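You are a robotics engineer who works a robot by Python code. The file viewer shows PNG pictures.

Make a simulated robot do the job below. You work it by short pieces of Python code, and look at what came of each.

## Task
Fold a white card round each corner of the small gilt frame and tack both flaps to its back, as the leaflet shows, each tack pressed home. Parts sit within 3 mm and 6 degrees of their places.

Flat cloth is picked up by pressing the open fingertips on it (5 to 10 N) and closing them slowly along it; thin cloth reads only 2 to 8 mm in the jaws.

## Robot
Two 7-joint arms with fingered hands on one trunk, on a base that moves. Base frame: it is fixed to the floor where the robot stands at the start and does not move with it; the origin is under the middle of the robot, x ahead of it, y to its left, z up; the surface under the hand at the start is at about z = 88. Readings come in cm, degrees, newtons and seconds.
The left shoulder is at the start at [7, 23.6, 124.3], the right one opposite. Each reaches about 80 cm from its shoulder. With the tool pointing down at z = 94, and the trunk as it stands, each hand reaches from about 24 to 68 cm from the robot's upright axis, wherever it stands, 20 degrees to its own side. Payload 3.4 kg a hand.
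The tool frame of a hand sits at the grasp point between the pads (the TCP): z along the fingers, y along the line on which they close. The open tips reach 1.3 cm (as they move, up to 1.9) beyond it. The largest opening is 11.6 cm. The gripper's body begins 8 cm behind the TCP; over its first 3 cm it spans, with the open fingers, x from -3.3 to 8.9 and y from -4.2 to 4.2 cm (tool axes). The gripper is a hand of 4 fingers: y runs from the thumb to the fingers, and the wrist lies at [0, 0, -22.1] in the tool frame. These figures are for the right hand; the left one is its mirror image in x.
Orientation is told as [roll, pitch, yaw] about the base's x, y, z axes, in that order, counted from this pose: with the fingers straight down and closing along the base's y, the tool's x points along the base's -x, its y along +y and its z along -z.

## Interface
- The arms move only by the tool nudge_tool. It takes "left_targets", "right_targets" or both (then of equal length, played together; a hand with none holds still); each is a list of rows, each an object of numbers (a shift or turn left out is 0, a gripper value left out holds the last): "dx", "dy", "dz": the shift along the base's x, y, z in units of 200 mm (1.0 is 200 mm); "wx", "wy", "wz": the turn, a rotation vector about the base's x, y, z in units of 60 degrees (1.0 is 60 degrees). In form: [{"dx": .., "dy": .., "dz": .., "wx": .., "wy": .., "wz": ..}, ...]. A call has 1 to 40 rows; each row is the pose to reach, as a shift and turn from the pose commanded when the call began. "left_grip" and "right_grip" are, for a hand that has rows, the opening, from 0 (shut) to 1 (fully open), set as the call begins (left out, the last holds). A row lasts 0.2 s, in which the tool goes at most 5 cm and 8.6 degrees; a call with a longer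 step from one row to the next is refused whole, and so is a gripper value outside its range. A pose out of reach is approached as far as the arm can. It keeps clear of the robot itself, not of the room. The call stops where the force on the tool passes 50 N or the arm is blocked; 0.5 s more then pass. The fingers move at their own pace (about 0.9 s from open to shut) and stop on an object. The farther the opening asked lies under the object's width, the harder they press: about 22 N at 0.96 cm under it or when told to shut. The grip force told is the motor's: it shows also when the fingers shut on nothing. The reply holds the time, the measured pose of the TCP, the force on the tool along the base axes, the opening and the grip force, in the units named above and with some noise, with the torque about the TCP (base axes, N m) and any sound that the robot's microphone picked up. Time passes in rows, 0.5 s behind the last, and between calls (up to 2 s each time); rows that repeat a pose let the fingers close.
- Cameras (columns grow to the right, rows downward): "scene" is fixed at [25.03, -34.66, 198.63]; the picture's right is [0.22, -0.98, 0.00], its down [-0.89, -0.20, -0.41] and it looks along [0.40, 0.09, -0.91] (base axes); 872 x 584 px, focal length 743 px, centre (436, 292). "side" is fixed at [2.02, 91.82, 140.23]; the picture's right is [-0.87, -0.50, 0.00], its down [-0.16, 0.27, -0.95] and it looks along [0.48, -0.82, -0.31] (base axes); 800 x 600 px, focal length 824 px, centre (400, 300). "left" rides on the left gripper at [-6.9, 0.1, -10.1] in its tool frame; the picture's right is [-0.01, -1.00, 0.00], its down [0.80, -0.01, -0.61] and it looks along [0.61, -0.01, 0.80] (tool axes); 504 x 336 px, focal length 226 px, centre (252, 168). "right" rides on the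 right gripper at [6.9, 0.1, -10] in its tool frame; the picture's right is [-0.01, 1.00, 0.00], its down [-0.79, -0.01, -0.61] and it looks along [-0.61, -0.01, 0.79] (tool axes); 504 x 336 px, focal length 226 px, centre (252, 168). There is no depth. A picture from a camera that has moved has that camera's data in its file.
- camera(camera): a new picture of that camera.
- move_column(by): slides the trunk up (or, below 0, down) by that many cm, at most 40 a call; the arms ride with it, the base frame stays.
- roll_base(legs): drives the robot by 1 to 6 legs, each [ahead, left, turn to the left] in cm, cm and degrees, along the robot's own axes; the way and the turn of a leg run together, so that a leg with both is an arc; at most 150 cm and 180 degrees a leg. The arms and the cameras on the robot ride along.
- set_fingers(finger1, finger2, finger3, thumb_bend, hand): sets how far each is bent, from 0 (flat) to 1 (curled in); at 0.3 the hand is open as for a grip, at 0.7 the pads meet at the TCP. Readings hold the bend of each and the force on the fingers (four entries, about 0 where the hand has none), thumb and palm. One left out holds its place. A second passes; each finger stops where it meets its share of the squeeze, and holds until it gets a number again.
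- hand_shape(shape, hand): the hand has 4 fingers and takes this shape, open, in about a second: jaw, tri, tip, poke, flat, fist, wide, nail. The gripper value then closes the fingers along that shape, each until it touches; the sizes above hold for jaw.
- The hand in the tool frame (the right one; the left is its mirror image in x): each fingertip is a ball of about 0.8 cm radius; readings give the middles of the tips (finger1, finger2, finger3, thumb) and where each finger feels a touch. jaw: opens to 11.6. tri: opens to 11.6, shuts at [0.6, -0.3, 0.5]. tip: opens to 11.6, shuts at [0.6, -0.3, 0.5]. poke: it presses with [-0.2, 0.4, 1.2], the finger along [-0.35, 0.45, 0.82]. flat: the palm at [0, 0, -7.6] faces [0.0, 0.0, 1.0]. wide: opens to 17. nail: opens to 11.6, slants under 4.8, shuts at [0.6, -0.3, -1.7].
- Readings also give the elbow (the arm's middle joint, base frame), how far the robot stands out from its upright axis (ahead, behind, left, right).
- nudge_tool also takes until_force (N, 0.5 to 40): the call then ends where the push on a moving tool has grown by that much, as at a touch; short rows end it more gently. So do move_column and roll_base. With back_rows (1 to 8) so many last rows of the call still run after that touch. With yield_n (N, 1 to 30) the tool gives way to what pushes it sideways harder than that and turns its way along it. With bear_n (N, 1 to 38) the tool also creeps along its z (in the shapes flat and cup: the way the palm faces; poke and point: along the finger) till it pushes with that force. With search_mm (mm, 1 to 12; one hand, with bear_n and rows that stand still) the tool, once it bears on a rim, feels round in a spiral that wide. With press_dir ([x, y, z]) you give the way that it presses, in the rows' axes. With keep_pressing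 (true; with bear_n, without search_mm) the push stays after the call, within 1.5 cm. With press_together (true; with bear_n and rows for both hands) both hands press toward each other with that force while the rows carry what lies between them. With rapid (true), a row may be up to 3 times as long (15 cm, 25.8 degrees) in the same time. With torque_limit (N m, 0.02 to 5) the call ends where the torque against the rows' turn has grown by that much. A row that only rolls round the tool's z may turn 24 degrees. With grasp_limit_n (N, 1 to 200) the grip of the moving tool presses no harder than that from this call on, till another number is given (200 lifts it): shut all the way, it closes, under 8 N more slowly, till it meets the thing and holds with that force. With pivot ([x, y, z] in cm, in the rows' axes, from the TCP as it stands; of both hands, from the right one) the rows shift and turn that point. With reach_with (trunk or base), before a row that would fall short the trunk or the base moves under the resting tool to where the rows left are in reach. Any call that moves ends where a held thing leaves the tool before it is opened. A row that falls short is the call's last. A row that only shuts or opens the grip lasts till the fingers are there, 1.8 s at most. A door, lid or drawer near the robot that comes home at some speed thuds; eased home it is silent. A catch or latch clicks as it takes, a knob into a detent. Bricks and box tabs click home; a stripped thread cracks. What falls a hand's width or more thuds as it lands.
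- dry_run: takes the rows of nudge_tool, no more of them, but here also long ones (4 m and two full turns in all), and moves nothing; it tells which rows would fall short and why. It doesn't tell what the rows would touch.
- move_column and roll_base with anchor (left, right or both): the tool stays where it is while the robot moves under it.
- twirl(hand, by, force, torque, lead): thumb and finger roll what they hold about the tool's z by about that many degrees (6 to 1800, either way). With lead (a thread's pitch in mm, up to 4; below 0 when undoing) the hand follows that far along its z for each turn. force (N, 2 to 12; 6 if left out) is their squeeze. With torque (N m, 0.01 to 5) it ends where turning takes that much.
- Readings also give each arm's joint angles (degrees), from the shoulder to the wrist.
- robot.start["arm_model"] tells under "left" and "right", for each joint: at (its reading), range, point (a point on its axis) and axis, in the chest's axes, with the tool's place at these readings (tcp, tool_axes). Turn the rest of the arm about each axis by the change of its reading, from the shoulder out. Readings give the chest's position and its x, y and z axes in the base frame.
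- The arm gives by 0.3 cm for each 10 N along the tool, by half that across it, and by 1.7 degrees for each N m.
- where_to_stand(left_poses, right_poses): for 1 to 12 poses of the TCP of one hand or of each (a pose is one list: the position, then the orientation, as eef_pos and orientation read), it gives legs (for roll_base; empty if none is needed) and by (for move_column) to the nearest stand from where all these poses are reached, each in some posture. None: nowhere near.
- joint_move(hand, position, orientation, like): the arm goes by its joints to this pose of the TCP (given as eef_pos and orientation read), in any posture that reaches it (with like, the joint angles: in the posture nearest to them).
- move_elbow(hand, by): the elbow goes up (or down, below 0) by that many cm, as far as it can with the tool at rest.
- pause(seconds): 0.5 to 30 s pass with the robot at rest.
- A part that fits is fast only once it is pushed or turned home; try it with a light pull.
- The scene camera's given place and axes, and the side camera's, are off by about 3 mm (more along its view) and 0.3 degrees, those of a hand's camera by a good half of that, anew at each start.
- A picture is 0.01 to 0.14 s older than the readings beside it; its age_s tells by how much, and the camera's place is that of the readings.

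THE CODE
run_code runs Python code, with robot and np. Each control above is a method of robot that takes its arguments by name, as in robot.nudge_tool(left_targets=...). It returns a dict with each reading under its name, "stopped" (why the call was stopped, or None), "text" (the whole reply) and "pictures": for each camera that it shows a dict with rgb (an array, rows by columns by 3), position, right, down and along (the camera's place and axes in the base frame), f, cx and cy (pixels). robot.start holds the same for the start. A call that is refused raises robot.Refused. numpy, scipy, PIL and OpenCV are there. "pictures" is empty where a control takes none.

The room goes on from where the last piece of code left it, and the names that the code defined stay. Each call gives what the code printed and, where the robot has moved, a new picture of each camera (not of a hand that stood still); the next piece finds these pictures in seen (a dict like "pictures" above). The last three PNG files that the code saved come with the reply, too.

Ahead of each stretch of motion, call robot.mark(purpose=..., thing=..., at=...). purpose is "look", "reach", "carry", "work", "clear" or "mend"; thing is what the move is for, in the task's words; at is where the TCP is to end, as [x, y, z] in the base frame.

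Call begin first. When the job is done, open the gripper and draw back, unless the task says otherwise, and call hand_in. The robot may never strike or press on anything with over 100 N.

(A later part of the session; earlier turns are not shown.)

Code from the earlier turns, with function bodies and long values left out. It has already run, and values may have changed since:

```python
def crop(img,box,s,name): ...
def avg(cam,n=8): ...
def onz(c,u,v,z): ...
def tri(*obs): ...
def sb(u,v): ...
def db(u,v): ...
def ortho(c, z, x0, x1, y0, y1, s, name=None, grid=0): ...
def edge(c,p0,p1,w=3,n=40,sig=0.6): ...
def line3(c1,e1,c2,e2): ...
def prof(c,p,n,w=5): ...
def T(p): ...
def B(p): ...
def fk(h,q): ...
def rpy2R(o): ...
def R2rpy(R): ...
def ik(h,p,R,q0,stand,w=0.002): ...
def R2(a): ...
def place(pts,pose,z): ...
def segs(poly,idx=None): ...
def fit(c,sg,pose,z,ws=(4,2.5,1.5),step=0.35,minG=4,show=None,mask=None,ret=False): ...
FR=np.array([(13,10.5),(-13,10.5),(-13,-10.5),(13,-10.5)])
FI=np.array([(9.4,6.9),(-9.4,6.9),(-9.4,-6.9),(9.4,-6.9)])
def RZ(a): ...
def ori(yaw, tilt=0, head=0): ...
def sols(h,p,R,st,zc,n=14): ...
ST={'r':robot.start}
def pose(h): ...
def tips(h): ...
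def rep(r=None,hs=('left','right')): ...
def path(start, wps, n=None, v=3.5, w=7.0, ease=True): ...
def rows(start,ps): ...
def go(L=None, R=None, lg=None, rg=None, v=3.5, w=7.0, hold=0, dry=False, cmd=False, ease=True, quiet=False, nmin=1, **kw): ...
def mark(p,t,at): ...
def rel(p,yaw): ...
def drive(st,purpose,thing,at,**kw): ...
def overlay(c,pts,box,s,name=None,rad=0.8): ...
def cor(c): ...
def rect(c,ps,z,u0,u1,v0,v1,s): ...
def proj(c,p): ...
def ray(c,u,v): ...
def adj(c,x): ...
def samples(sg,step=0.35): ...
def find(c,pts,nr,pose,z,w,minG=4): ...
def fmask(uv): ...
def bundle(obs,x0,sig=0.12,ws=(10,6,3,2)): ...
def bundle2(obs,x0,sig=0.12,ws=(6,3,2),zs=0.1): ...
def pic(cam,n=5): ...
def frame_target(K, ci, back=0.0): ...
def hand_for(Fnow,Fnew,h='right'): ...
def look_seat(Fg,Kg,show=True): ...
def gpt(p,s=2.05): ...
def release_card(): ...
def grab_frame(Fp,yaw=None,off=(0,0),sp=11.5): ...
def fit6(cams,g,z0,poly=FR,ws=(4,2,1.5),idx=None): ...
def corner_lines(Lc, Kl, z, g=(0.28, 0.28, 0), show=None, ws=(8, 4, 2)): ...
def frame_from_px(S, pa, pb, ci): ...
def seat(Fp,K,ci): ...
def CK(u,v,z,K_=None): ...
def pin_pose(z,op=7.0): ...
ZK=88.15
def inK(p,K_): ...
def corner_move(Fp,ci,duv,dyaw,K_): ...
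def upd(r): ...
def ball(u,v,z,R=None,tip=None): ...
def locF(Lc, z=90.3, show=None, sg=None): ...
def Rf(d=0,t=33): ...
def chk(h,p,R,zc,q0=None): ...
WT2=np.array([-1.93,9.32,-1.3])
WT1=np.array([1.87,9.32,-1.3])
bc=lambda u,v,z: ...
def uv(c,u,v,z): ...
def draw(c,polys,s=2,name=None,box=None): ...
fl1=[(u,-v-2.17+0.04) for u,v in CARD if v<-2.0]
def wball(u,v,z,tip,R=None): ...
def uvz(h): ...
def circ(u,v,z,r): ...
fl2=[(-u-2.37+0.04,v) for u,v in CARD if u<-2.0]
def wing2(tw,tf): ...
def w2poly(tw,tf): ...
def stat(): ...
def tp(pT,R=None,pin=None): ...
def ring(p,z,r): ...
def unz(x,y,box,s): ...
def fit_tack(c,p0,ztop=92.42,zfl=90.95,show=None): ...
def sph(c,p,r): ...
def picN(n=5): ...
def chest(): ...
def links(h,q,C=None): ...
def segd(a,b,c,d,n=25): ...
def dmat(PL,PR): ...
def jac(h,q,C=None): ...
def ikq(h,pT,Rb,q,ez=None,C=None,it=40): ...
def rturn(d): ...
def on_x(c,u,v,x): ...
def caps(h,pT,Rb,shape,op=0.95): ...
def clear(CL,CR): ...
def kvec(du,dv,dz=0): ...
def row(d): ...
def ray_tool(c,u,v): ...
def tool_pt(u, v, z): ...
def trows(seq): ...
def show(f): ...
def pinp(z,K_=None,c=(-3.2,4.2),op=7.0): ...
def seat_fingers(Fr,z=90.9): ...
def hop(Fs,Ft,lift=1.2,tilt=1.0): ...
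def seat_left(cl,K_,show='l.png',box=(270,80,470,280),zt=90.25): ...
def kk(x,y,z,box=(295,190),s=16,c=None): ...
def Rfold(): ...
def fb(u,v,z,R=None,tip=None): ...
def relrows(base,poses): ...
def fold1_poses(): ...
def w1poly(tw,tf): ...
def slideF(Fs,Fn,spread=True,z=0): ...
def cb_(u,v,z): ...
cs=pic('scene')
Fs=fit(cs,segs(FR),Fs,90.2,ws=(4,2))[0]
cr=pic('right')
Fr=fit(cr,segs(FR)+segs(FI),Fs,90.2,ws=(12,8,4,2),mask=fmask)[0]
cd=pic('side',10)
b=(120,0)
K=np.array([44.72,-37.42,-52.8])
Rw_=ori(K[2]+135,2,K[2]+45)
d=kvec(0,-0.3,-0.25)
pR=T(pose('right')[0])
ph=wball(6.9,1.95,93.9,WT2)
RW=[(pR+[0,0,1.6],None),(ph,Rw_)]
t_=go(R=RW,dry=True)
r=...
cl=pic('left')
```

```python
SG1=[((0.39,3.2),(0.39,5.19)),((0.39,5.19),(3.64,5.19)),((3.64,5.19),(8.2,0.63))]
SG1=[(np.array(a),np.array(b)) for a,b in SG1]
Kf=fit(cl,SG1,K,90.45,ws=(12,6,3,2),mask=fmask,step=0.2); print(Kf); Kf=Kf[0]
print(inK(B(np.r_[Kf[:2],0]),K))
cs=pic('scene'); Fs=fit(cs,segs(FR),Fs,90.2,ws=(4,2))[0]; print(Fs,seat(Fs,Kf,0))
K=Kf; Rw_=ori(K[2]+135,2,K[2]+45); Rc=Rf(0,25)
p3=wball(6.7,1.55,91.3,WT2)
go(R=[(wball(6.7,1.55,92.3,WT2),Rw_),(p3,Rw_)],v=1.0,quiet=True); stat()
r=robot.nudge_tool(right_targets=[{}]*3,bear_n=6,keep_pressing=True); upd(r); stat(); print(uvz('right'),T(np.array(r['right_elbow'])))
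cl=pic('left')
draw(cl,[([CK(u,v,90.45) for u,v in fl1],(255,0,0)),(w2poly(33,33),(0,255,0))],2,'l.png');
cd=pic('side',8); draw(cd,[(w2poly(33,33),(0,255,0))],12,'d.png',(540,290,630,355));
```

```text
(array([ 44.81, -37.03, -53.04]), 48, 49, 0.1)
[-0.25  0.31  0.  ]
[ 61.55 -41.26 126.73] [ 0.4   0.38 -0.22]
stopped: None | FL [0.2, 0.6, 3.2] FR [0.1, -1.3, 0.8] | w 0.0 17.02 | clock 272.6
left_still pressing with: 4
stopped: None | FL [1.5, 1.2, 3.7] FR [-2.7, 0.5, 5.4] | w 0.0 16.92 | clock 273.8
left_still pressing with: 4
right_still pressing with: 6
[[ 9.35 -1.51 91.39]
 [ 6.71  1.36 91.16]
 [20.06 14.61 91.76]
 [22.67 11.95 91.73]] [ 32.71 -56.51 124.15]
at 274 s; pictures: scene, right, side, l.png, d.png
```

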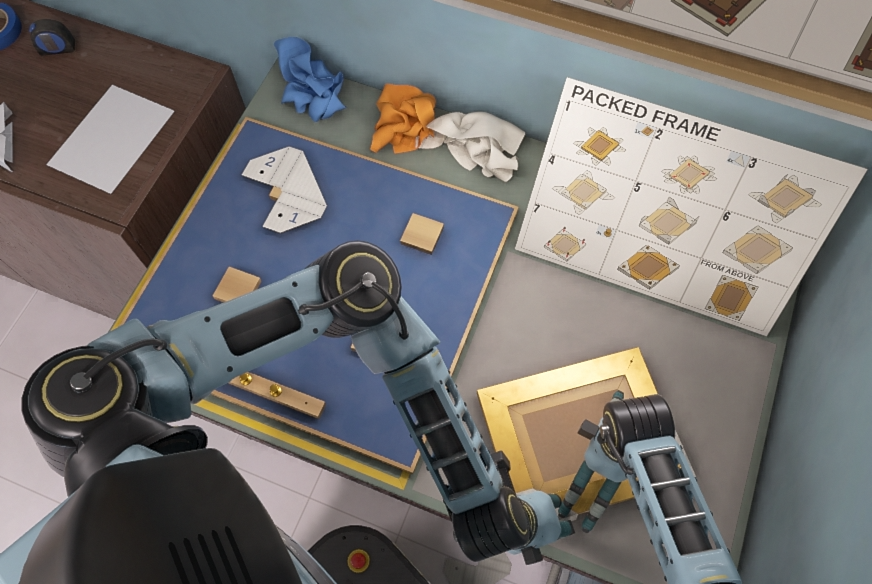

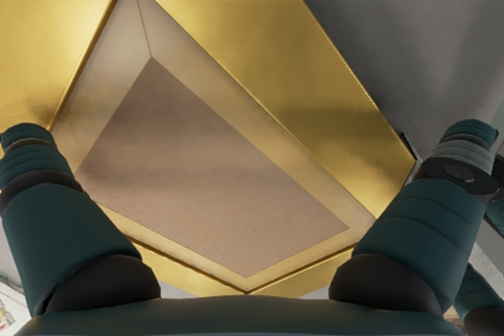

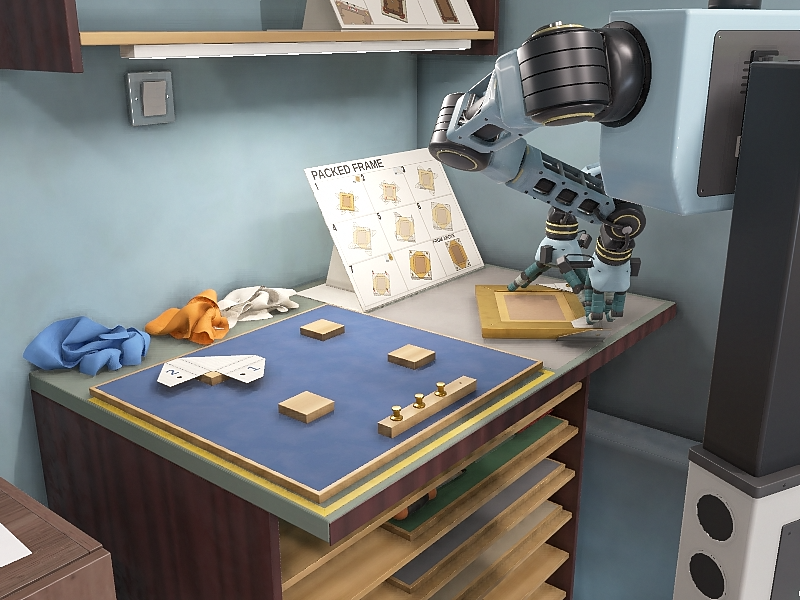

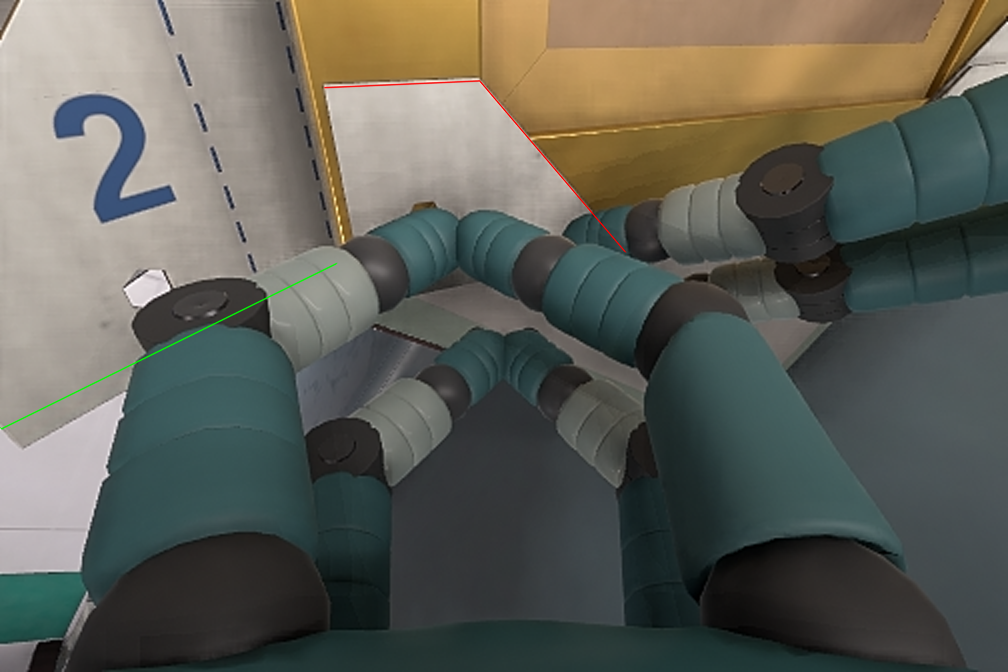

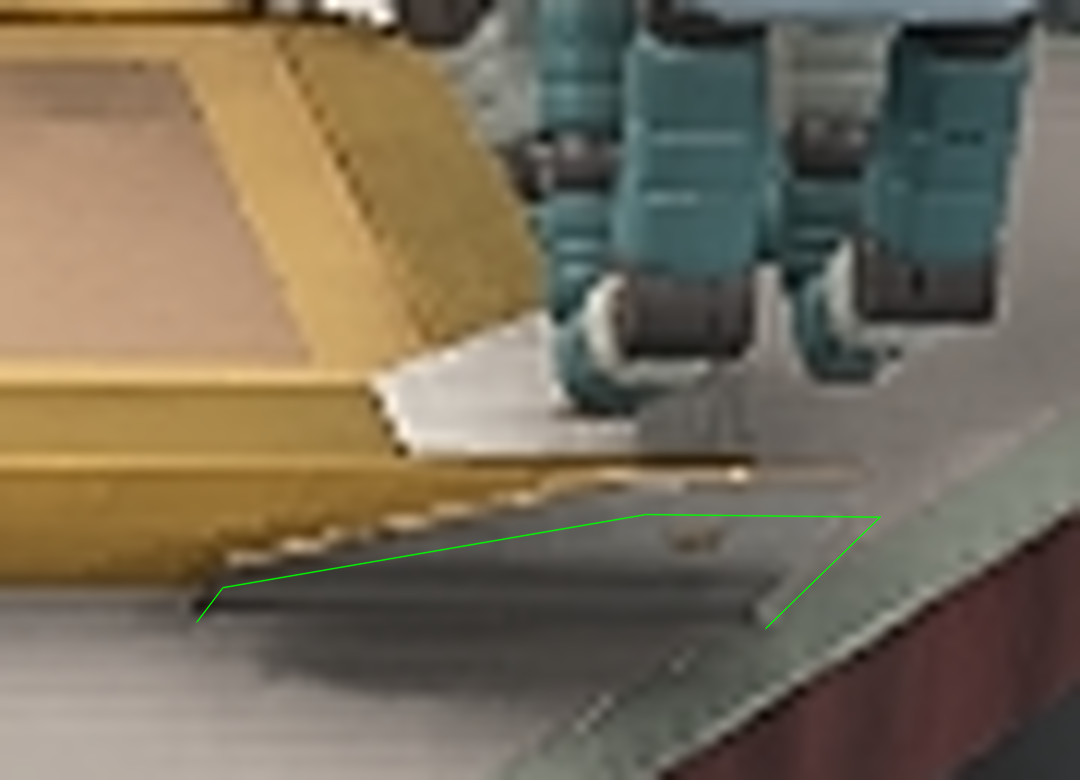

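```python
THT=np.array([-1.9,-1.0,0.5])
def tb(u,v,z,t=25,tip=None): return fb(u,v,z,Rf(0,t),THT if tip is None else tip)
A2=[tb(3.9,2.4,93.8),tb(0.5,1.7,96.0,28),tb(-5.5,1.3,95.6,33),tb(-7.9,1.2,93.9,35),tb(-7.9,1.2,91.9,35)]
print(T(pose('left')[0]),A2[0][0])
t_=go(L=A2,dry=True); print(t_)
if t_.startswith('every'):
    mark('reach','wing 2 of the second card',A2[-1][0])
    go(L=A2,v=2.2,lg=0.4,quiet=True); stat(); print(uvz('left'),ST['r']['left_fingertips'],uvz('right'))
cl=pic('left')
draw(cl,[([CK(u,v,90.45) for u,v in fl1],(255,0,0)),(w2poly(38,38),(0,255,0))],2,'l.png');
cs=pic('scene',10); draw(cs,[(w2poly(38,38),(0,255,0))],10,'s.png',(465,470,575,560));
```

```text
[ 47.34 -39.61  92.24] [ 46.89 -38.95  93.83]
every row is in reach
left fingertips at the last pose, as now bent (base frame): [[34.9, -33.8, 90.6], [32.1, -36.6, 90.9], [32.5, -37.3, 91.5], [35.3, -34.6, 91.3]]
stopped: None | FL [-0.3, 0.3, -0.1] FR [-1.3, -0.3, 4.7] | w 0.45 17.0 | clock 276.5
right_still pressing with: 6
[[-9.44  1.3  90.73]
 [-9.41 -2.48 90.73]
 [-7.8  -2.51 91.88]
 [-7.83  1.28 91.95]] [[-1.93, 1.02, 0.53], [1.85, 1.0, 0.55], [1.89, -0.98, 0.54], [-1.9, -1.0, 0.46]] [[ 9.3  -1.48 91.05]
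 [ 6.48  1.19 91.08]
 [20.04 14.62 91.4 ]
 [22.65 11.95 91.36]]
at 276 s; pictures: scene, left, side, l.png, s.png
```

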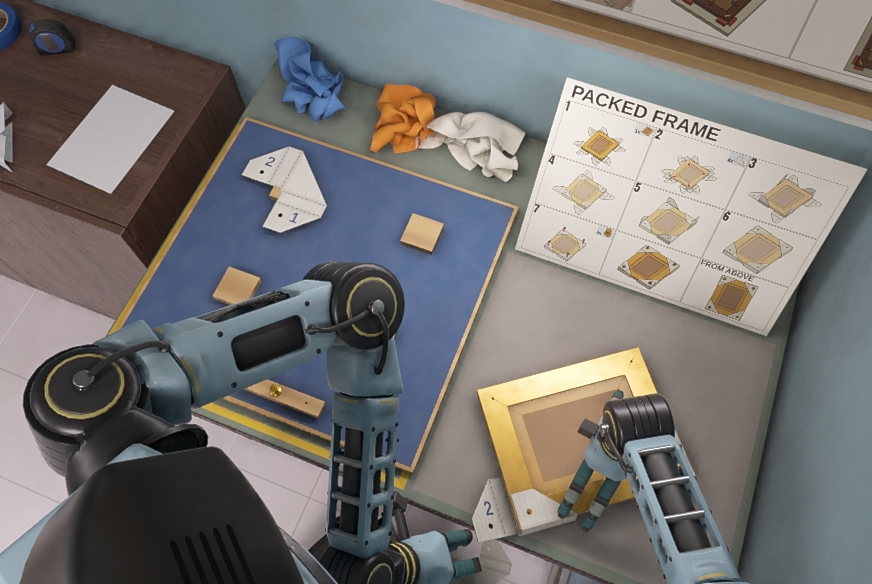

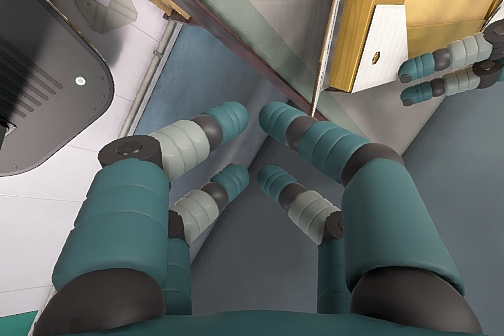

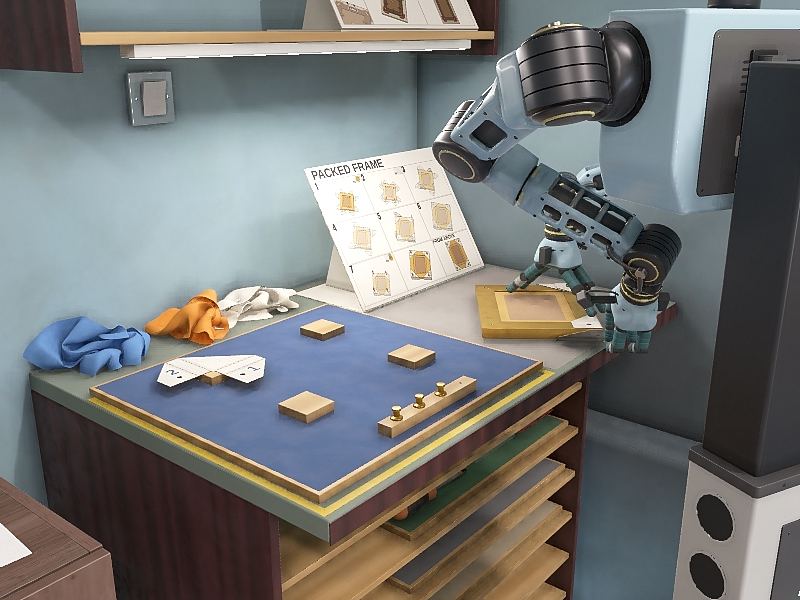

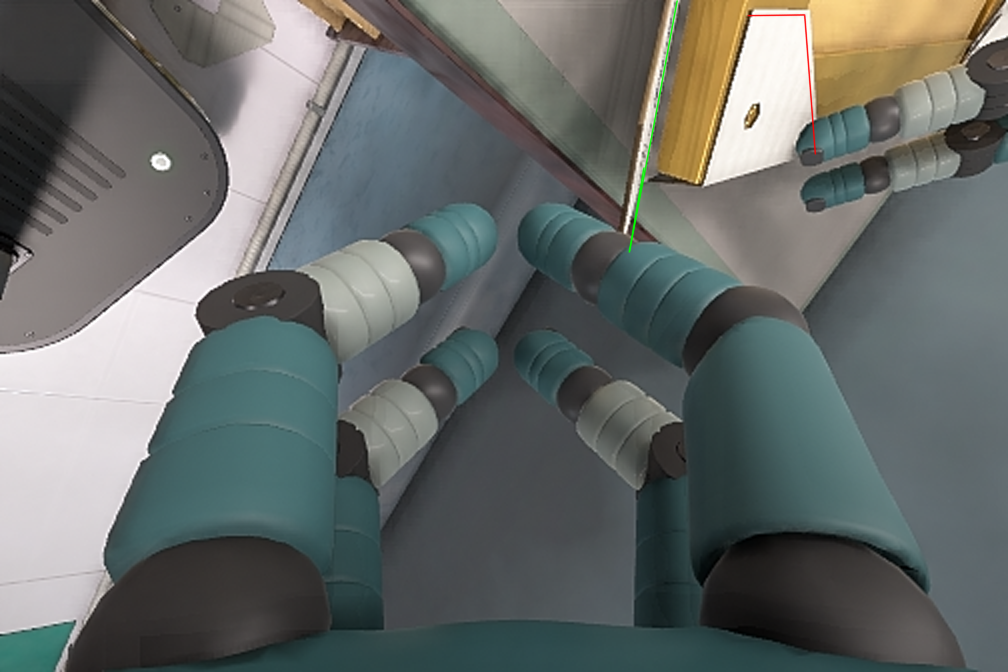

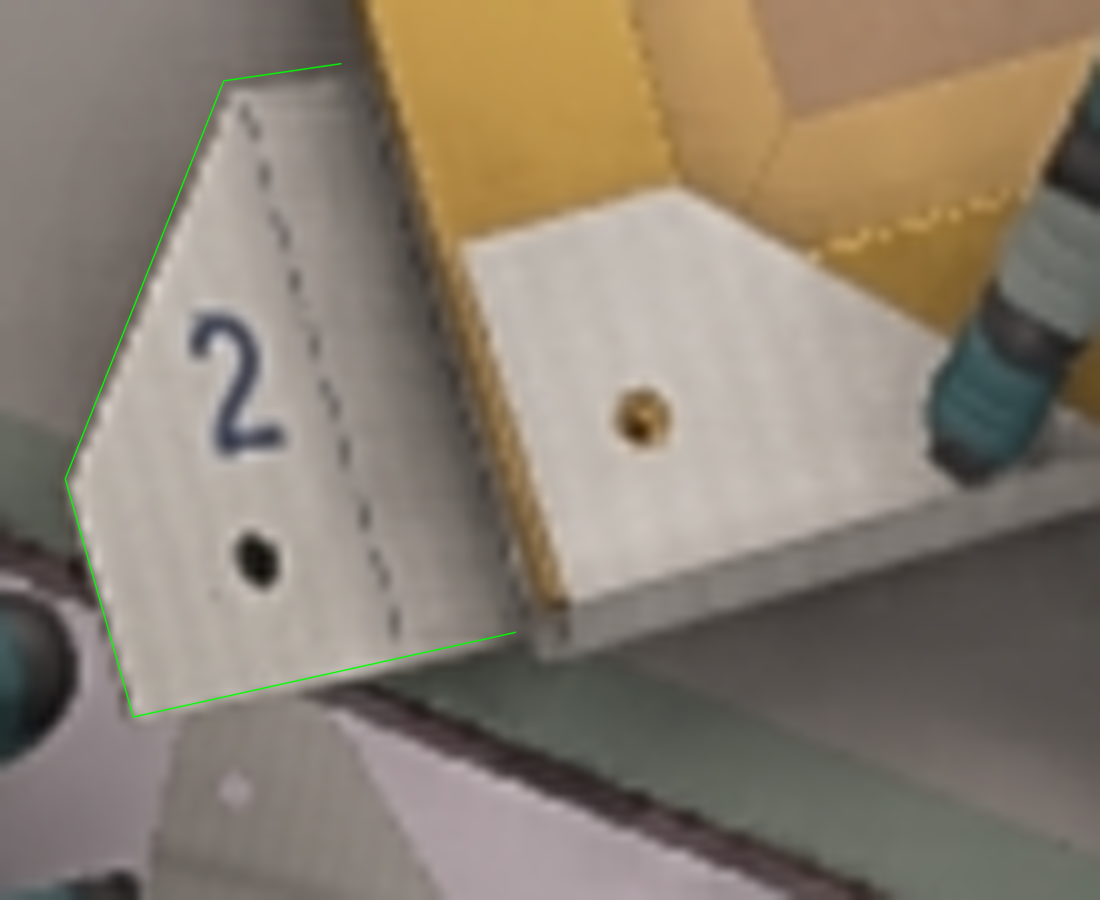

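```python
Kc=K; b=(465,470)
def ks(x,y,z,b=b,s=10): return inK(onz(cs,*unz(x,y,b,s),z),K)[:2].round(2)
print('hole2',ks(258,560,90.9),'hole1',ks(641,418,90.45),'frame hole',ks(635,425,90.1))
print('wall foot',ks(548,660,88.05),ks(1095,512,88.05),'wall top',ks(570,605,90.45),ks(900,508,90.45))
print('crease2 outer',ks(397,640,89.55),ks(245,103,89.55),'inner',ks(500,540,88.15),ks(405,230,88.15),'wing edge',ks(133,716,92.7),ks(400,662,89.55))
print('frame edge',ks(365,10,90.25),ks(555,600,90.25))
```

```text
hole2 [-3.47  2.04] hole1 [2.35 2.48] frame hole [2.29 2.44]
wall foot [ 0.38 -0.11] [ 8.57 -0.28] wall top [0.59 0.34] [5.46 0.34]
crease2 outer [-1.78  0.61] [-1.64  8.28] inner [0.21 1.63] [0.22 6.13] wing edge [-5.89  0.39] [-1.83  0.32]
frame edge [0.34 8.98] [0.44 0.48]
at 276 s; pictures: none, as the robot has not moved
```

```python
P2=[tb(-7.05,1.1,91.6,35),tb(-6.3,1.1,92.3,35),tb(-5.3,1.1,93.2,35),tb(-4.15,1.1,93.95,33),tb(-2.95,1.1,94.3,30),tb(-1.7,1.1,94.35,27),tb(0.2,1.1,94.2),tb(1.4,1.1,94.0),tb(2.6,1.1,93.65),tb(3.5,1.1,93.2),tb(4.0,1.1,92.8),tb(4.1,1.1,92.4)]
t_=go(L=P2,v=1,dry=True); print(t_)
if t_.startswith('every'):
    mark('work','wing 2 of the second card',P2[-1][0])
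    go(L=P2,v=1.0,until_force=5,quiet=True); stat(); print(uvz('left'),uvz('right'))
cl=pic('left')
draw(cl,[([CK(u,v,90.45) for u,v in fl1],(255,0,0)),([CK(u,v,90.6) for u,v in fl2],(0,255,0))],2,'l.png');
```

```text
every row is in reach
left fingertips at the last pose, as now bent (base frame): [[40.7, -44.9, 91.4], [37.3, -46.7, 91.4], [38.2, -48.3, 92.3], [41.5, -46.5, 92.3]]
stopped: None | FL [-0.4, 1.6, 2.5] FR [1.8, -1.2, 6.3] | w 0.28 17.0 | clock 282.5
right_still pressing with: 6
[[ 2.15  1.1  91.61]
 [ 2.26 -2.62 91.47]
 [ 4.05 -2.65 92.32]
 [ 4.03  1.14 92.39]] [[ 9.27 -1.51 91.05]
 [ 6.6   1.2  91.  ]
 [20.02 14.59 91.4 ]
 [22.62 11.92 91.36]]
at 283 s; pictures: scene, left, side, l.png
```

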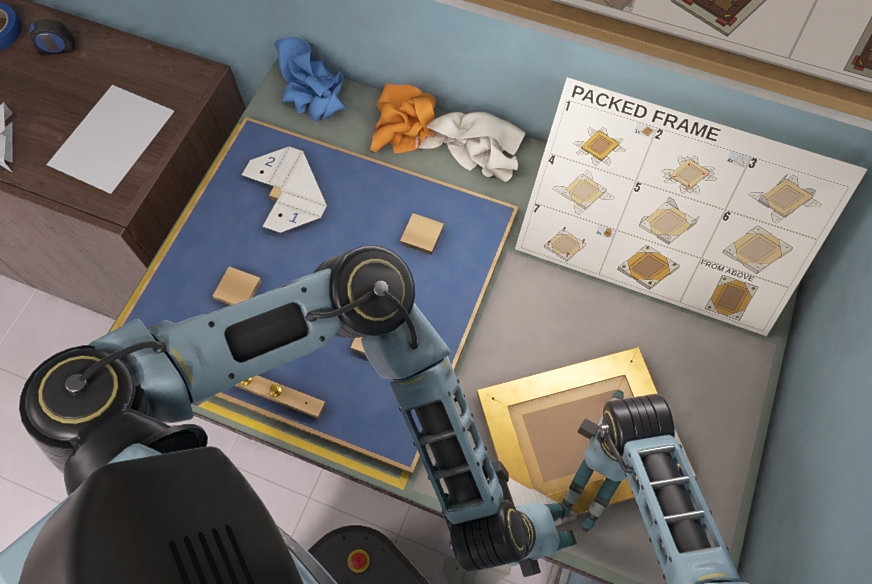

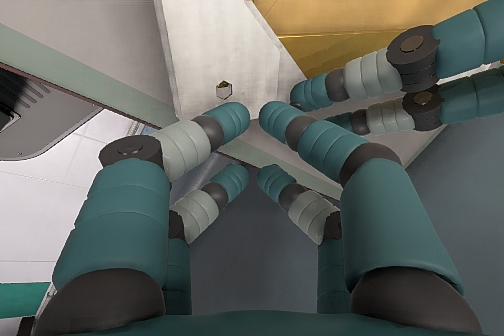

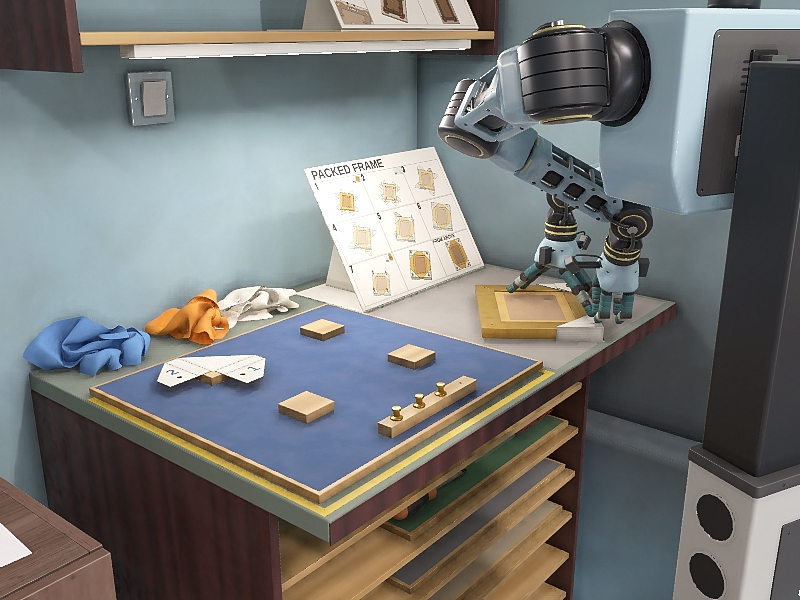

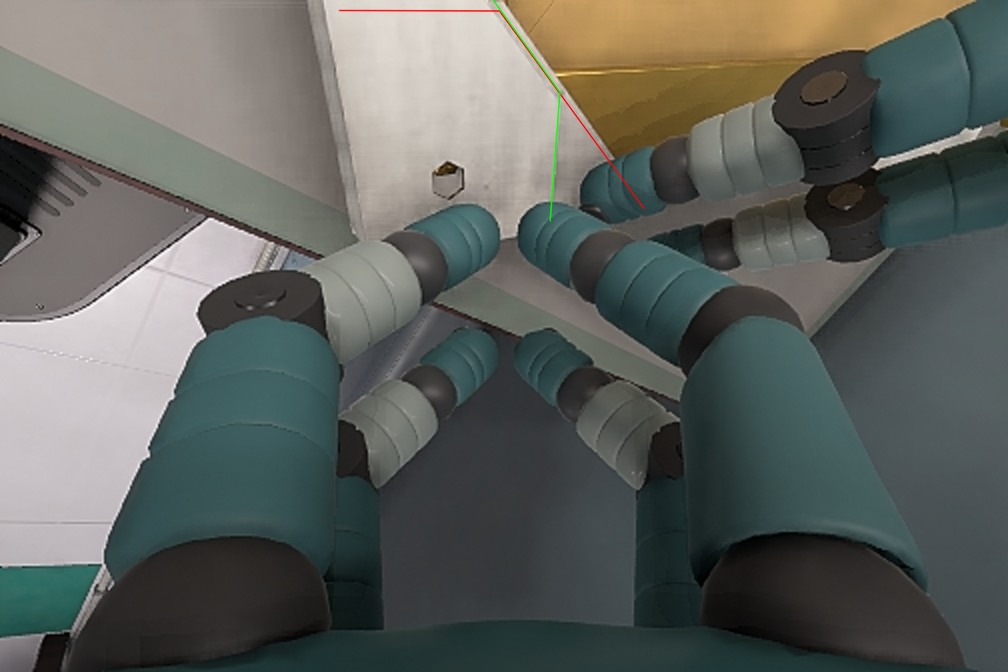

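```python
r=robot.nudge_tool(left_targets=[{}]*2,bear_n=5,press_dir=[0,0,-1],keep_pressing=True); upd(r); stat()
Rp=ori(K[2]+92,2.5,K[2]+2); Rp4=ori(K[2]+92,4.5,K[2]+2)
RW=[(wball(6.8,1.5,92.0,WT2),Rw_),(wball(8.2,3.2,92.6,WT1,ori(K[2]+110,3,K[2]+20)),ori(K[2]+110,3,K[2]+20)),(wball(7.2,5.4,92.0,WT1,Rp4),Rp4),(wball(7.2,5.4,90.75,WT1,Rp4),Rp4)]
pL,RL=pose('left'); CL_=caps('left',T(pL),RL,'jaw'); q=np.array(ST['r']['right_joint angles']); PL,_=links('left',ST['r']['left_joint angles'])
for p,R_ in RW+[(wball(7.2,4.0,90.7,WT1,Rp4),Rp4),(wball(4.5,6.0,92.3,WT1,Rp),Rp),(wball(2.0,6.1,91.3,WT1,Rp),Rp)]:
    q,P_,e=ikq('right',p,R_,q); print(p,P_[3].round(1),dmat(PL,P_).min().round(1),clear(CL_,caps('right',p,R_,'wide')))
t_=go(R=RW,v=1.8,dry=True); print(t_)
cl=pic('left'); draw(cl,[],12,'l.png',(185,55,265,125));
```

```text
stopped: None | FL [0.6, 1.7, 3.4] FR [-1.3, -1.0, 8.4] | w 0.21 16.97 | clock 283.4
left_still pressing with: 5
right_still pressing with: 6
[ 59.1  -44.78  91.03] [ 32.7 -56.7 124.4] 17.1 (np.float64(1.2), 'f', 'f')
[ 61.18 -45.2   91.79] [ 33.7 -55.4 124.3] 19.0 (np.float64(2.6), 'f', 'f')
[ 60.82 -45.67  91.44] [ 33.4 -55.6 123.9] 18.7 (np.float64(3.6), 'f', 'f')
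[ 60.82 -45.67  90.19] [ 33.5 -55.1 123.4] 18.6 (np.float64(3.9), 'f', 'f')
[ 59.7  -46.51  90.14] [ 32.5 -56.2 123.5] 18.0 (np.float64(2.9), 'f', 'f')
[ 59.66 -43.13  91.41] [ 33.4 -55.3 123.6] 16.9 (np.float64(3.0), 'f', 'f')
[ 58.24 -41.07  90.41] [ 33.1 -55.2 123. ] 14.9 (np.float64(2.7), 'f', 'f')
every row is in reach
right fingertips at the last pose, as now bent (base frame): [[46.8, -47.1, 90.3], [50.2, -45.4, 90.2], [59.7, -61.5, 92.2], [56.3, -63.4, 92.2]]
at 283 s; pictures: scene, side, l.png
```

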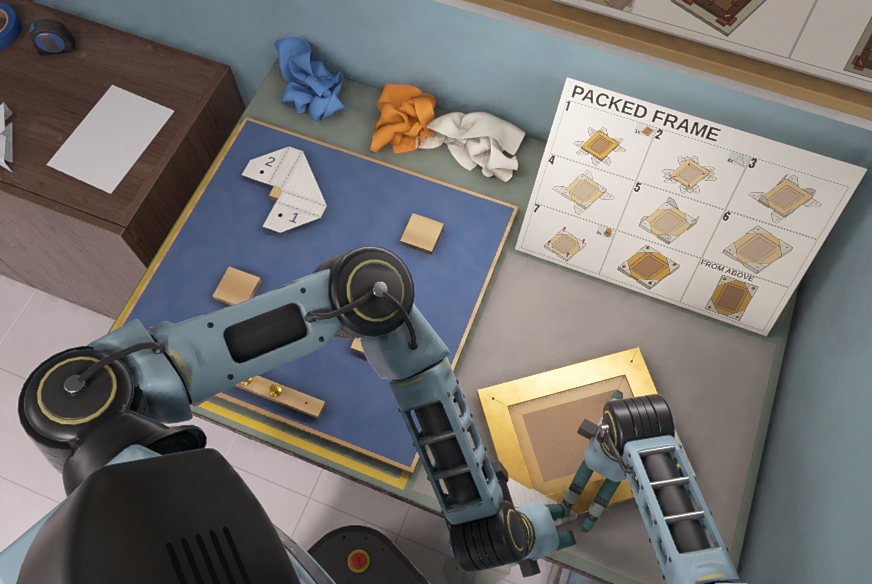

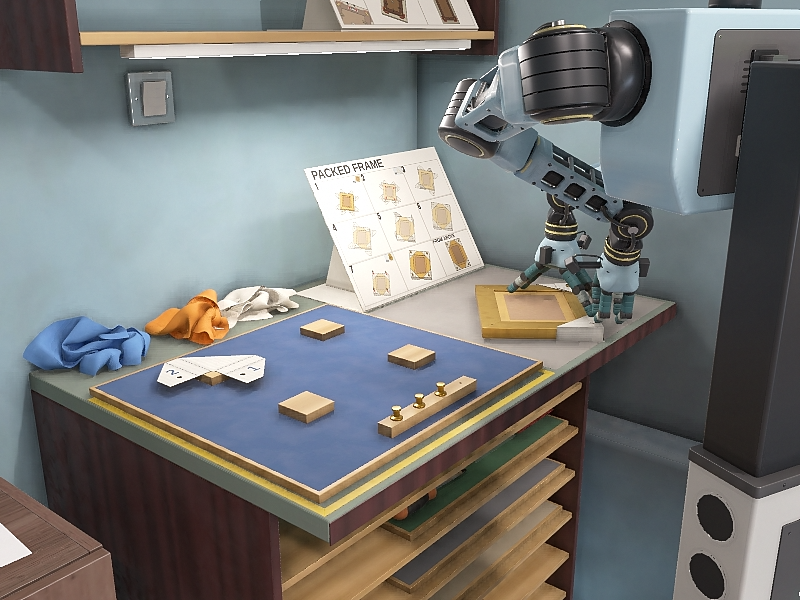

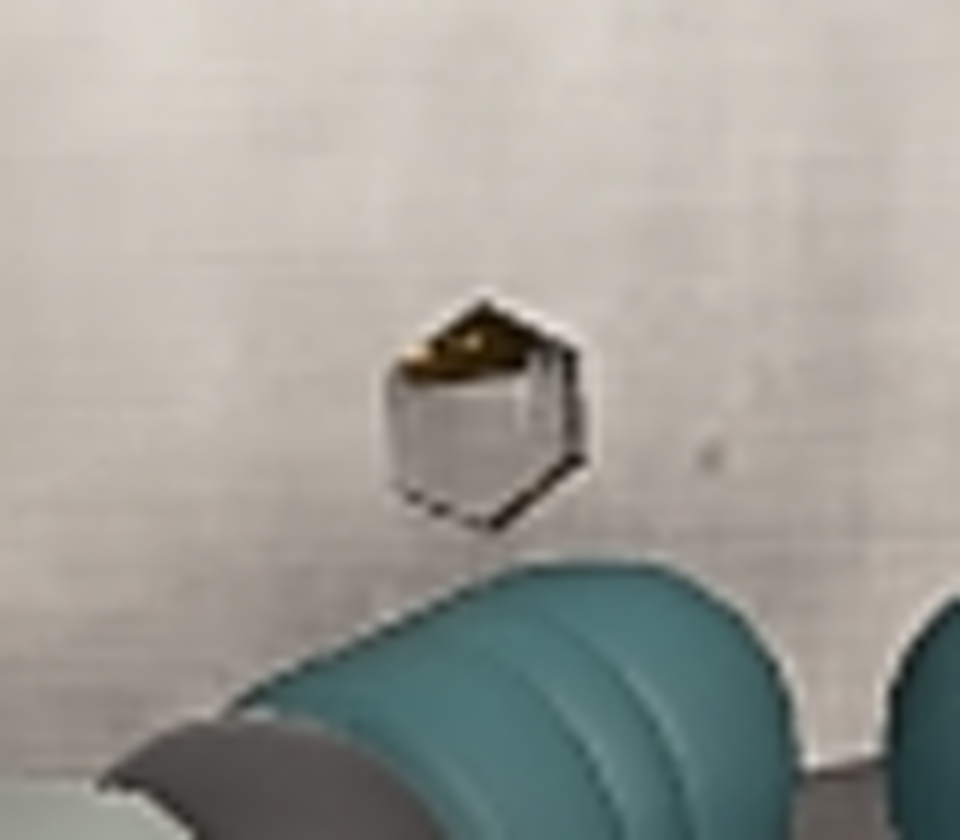

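```python
mark('mend','gilt frame',RW[-1][0])
go(R=RW,v=1.8,quiet=True); stat(); print(uvz('right'))
r=robot.nudge_tool(right_targets=[row(kvec(0,-x)) for x in (0,0.3,0.6,0.9,1.1,1.25)],bear_n=3); upd(r); stat(); print(uvz('right'),uvz('left')[0],r.get('right_touch'))
cl=pic('left'); draw(cl,[],12,'l.png',(185,55,265,125));
```

```text
stopped: None | FL [-0.8, 0.8, 6.4] FR [-0.6, -1.0, 2.2] | w 0.27 17.03 | clock 285.9
left_still pressing with: 5
[[ 7.22  5.41 90.62]
 [ 7.    9.27 90.66]
 [25.99  9.83 92.26]
 [26.08  6.1  92.22]]
stopped: None | FL [0.7, -1.7, 4.4] FR [0.3, 2.4, 5.4] | w 0.29 17.03 | clock 287.8
left_still pressing with: 5
[[ 6.94  4.26 90.95]
 [ 6.81  8.06 90.86]
 [25.74  8.55 92.54]
 [25.8   4.82 92.51]] [ 2.15  1.03 91.57] [[2.21, 9.55, -0.88], None, None, None]
at 288 s; pictures: scene, right, side, l.png
```

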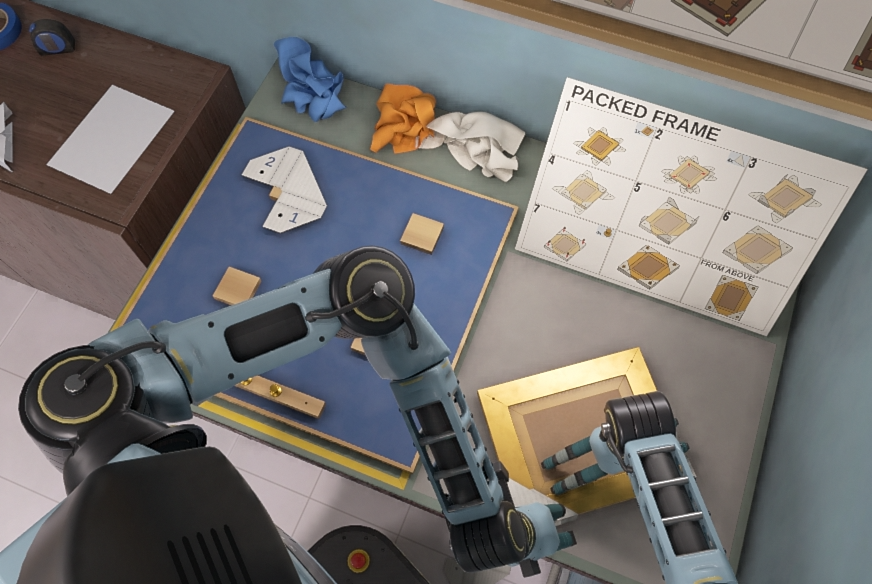

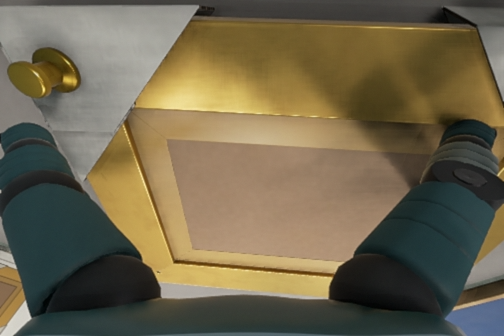

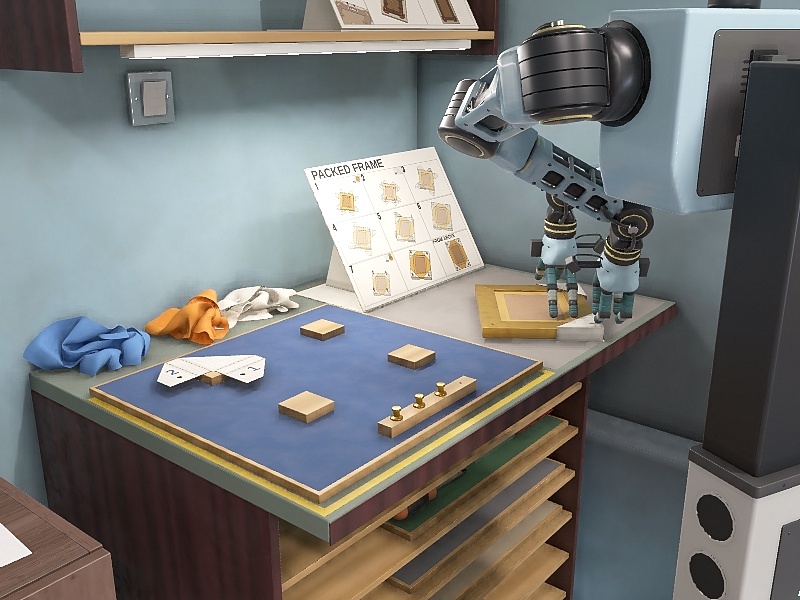

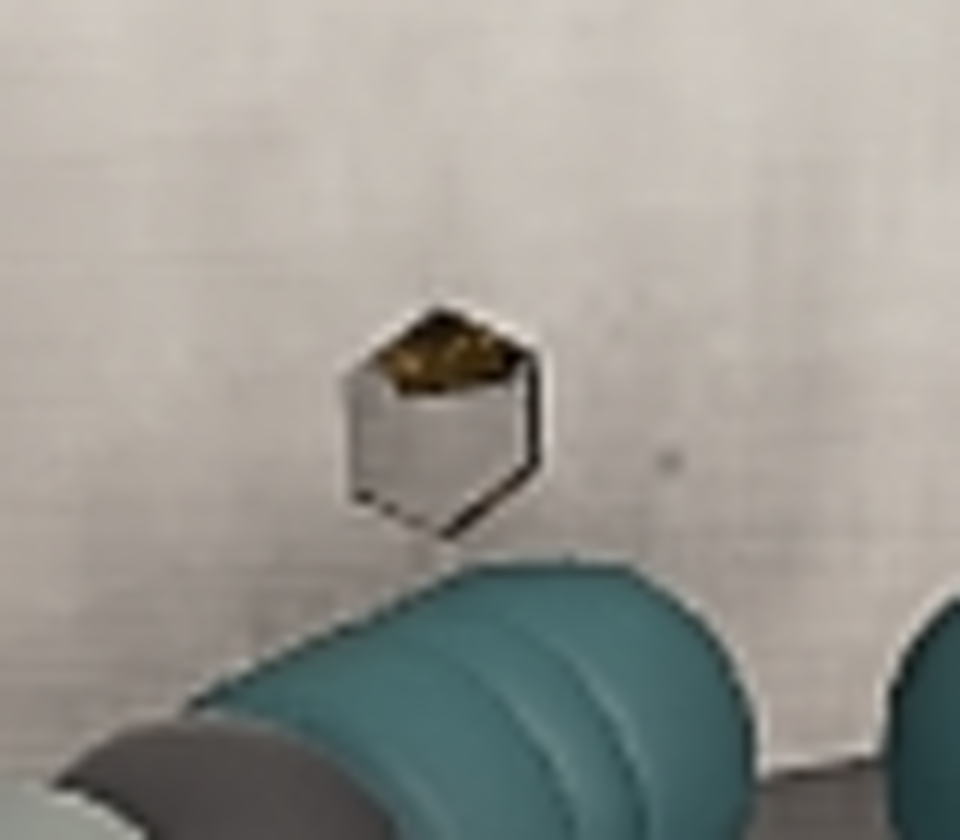

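```python
seq=[(0.35,0),(0.55,-0.3),(0.45,-0.5),(0.15,-0.5),(-0.1,-0.5),(-0.3,-0.5),(-0.4,-0.5)]
r=robot.nudge_tool(right_targets=[row(kvec(0,a,b)) for a,b in seq]); upd(r); stat(); print(uvz('right'),uvz('left')[0],r.get('right_touch'))
cl=pic('left'); draw(cl,[],12,'l.png',(185,55,265,125));
```

```text
stopped: None | FL [-2.2, 0.1, 4.2] FR [7.1, 1.7, 8.2] | w 0.28 16.94 | clock 289.9
left_still pressing with: 5
[[ 7.01  4.4  90.53]
 [ 6.89  8.18 90.52]
 [25.77  8.38 92.09]
 [25.78  4.65 92.04]] [ 2.14  1.07 91.43] [[2.15, 9.43, -0.96], [-1.97, 9.5, -0.68], None, None]
at 290 s; pictures: scene, right, side, l.png
```

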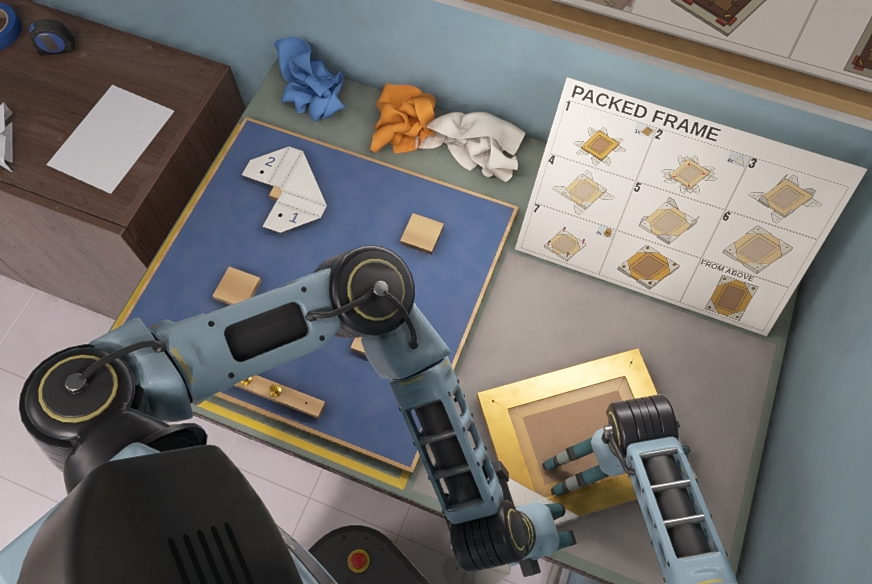

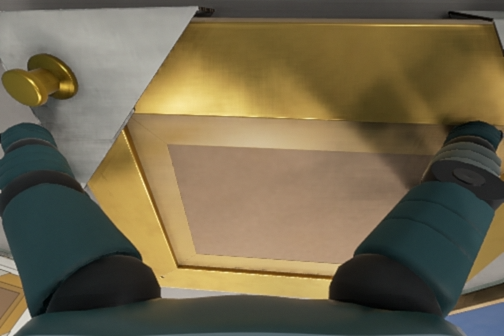

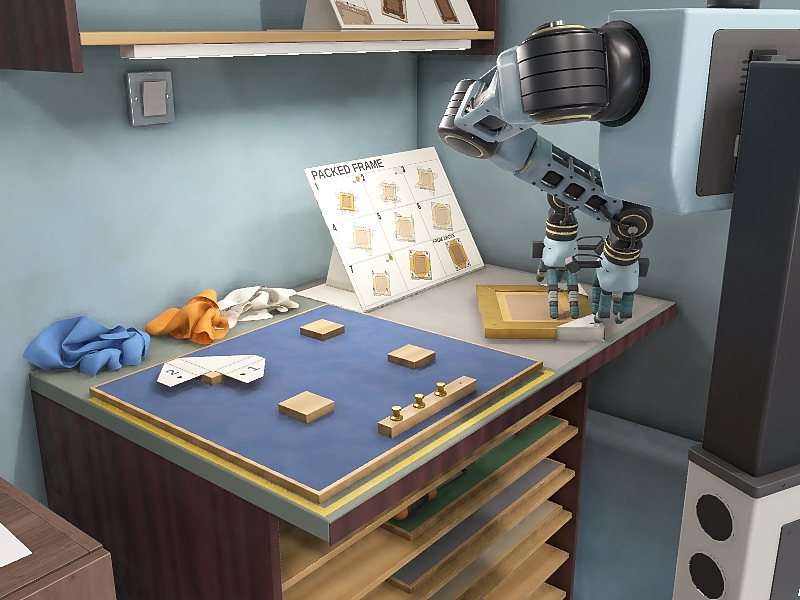

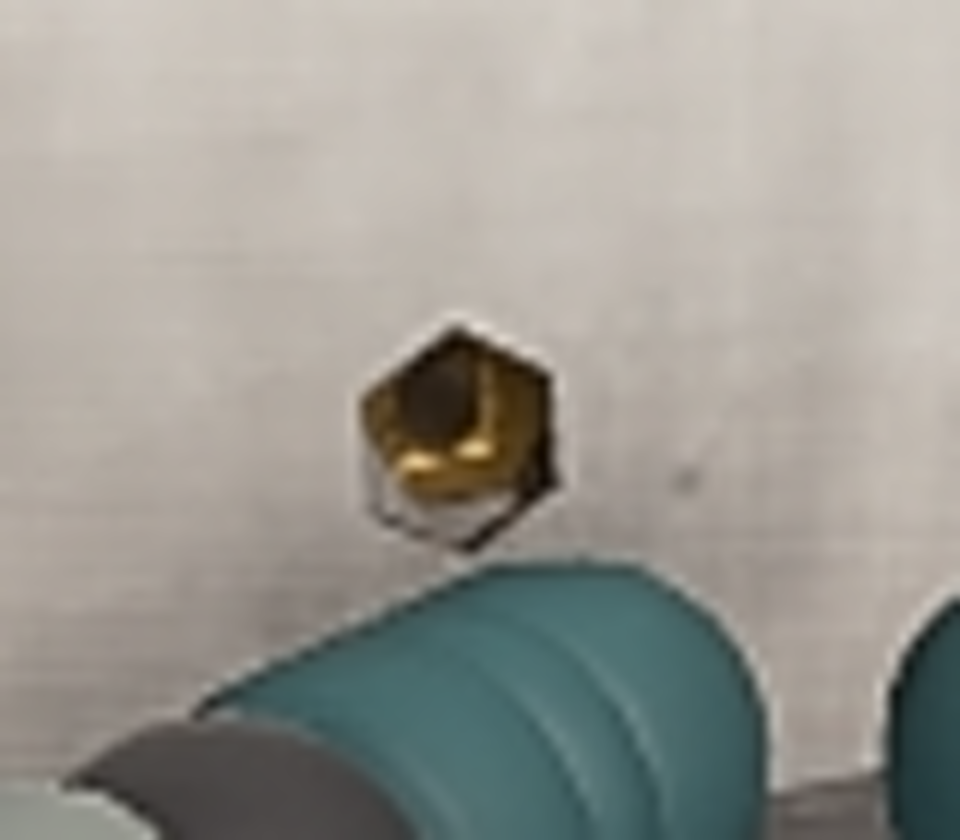

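```python
K[:2]=CK(0,-0.4,0)[:2]
Rp=ori(K[2]+92,2.5,K[2]+2)
RW=[(wball(7.05,5.3,91.7,WT1,Rp4),Rp4),(wball(4.8,5.9,92.4,WT1,Rp),Rp),(wball(2.2,6.1,92.1,WT1,Rp),Rp),(wball(2.0,6.1,91.5,WT1,Rp),Rp)]
mark('work','flap 2 of the second card',RW[-1][0])
go(R=RW,v=1.5,quiet=True); stat(); print(uvz('right'))
r=robot.nudge_tool(right_targets=[row(kvec(x,0)) for x in (0.08,0.16,0.22,0.22)],bear_n=6.5,keep_pressing=True); upd(r); stat(); print(uvz('right'))
def Fk(h):
    f=np.array(ST['r'].get(h+'_mean force',ST['r'][h+'_wrist_force']) if (h+'_mean force') in ST['r']['text'] else ST['r'][h+'_wrist_force']); return np.r_[f@kvec(1,0),f@kvec(0,1),f[2]].round(1)
print(Fk('right'),Fk('left'))
cl=pic('left'); draw(cl,[],12,'l.png',(185,55,265,125));
```

```text
stopped: None | FL [0.0, 1.8, 4.7] FR [1.4, -3.6, 5.8] | w 0.28 16.97 | clock 292.2
left_still pressing with: 5
[[ 2.17  5.58 91.33]
 [ 1.89  9.35 91.28]
 [20.76 10.39 92.45]
 [20.94  6.66 92.45]]
stopped: None | FL [-0.4, 0.9, 3.5] FR [-1.2, 0.3, 6.2] | w 0.24 16.97 | clock 293.6
left_still pressing with: 5
right_still pressing with: 6.5
[[ 2.16  5.6  91.28]
 [ 1.88  9.37 91.23]
 [20.76 10.38 92.4 ]
 [20.93  6.65 92.4 ]]
[-0.8 -0.9  6.2] [-1.   0.1  3.5]
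at 294 s; pictures: scene, right, side, l.png
```

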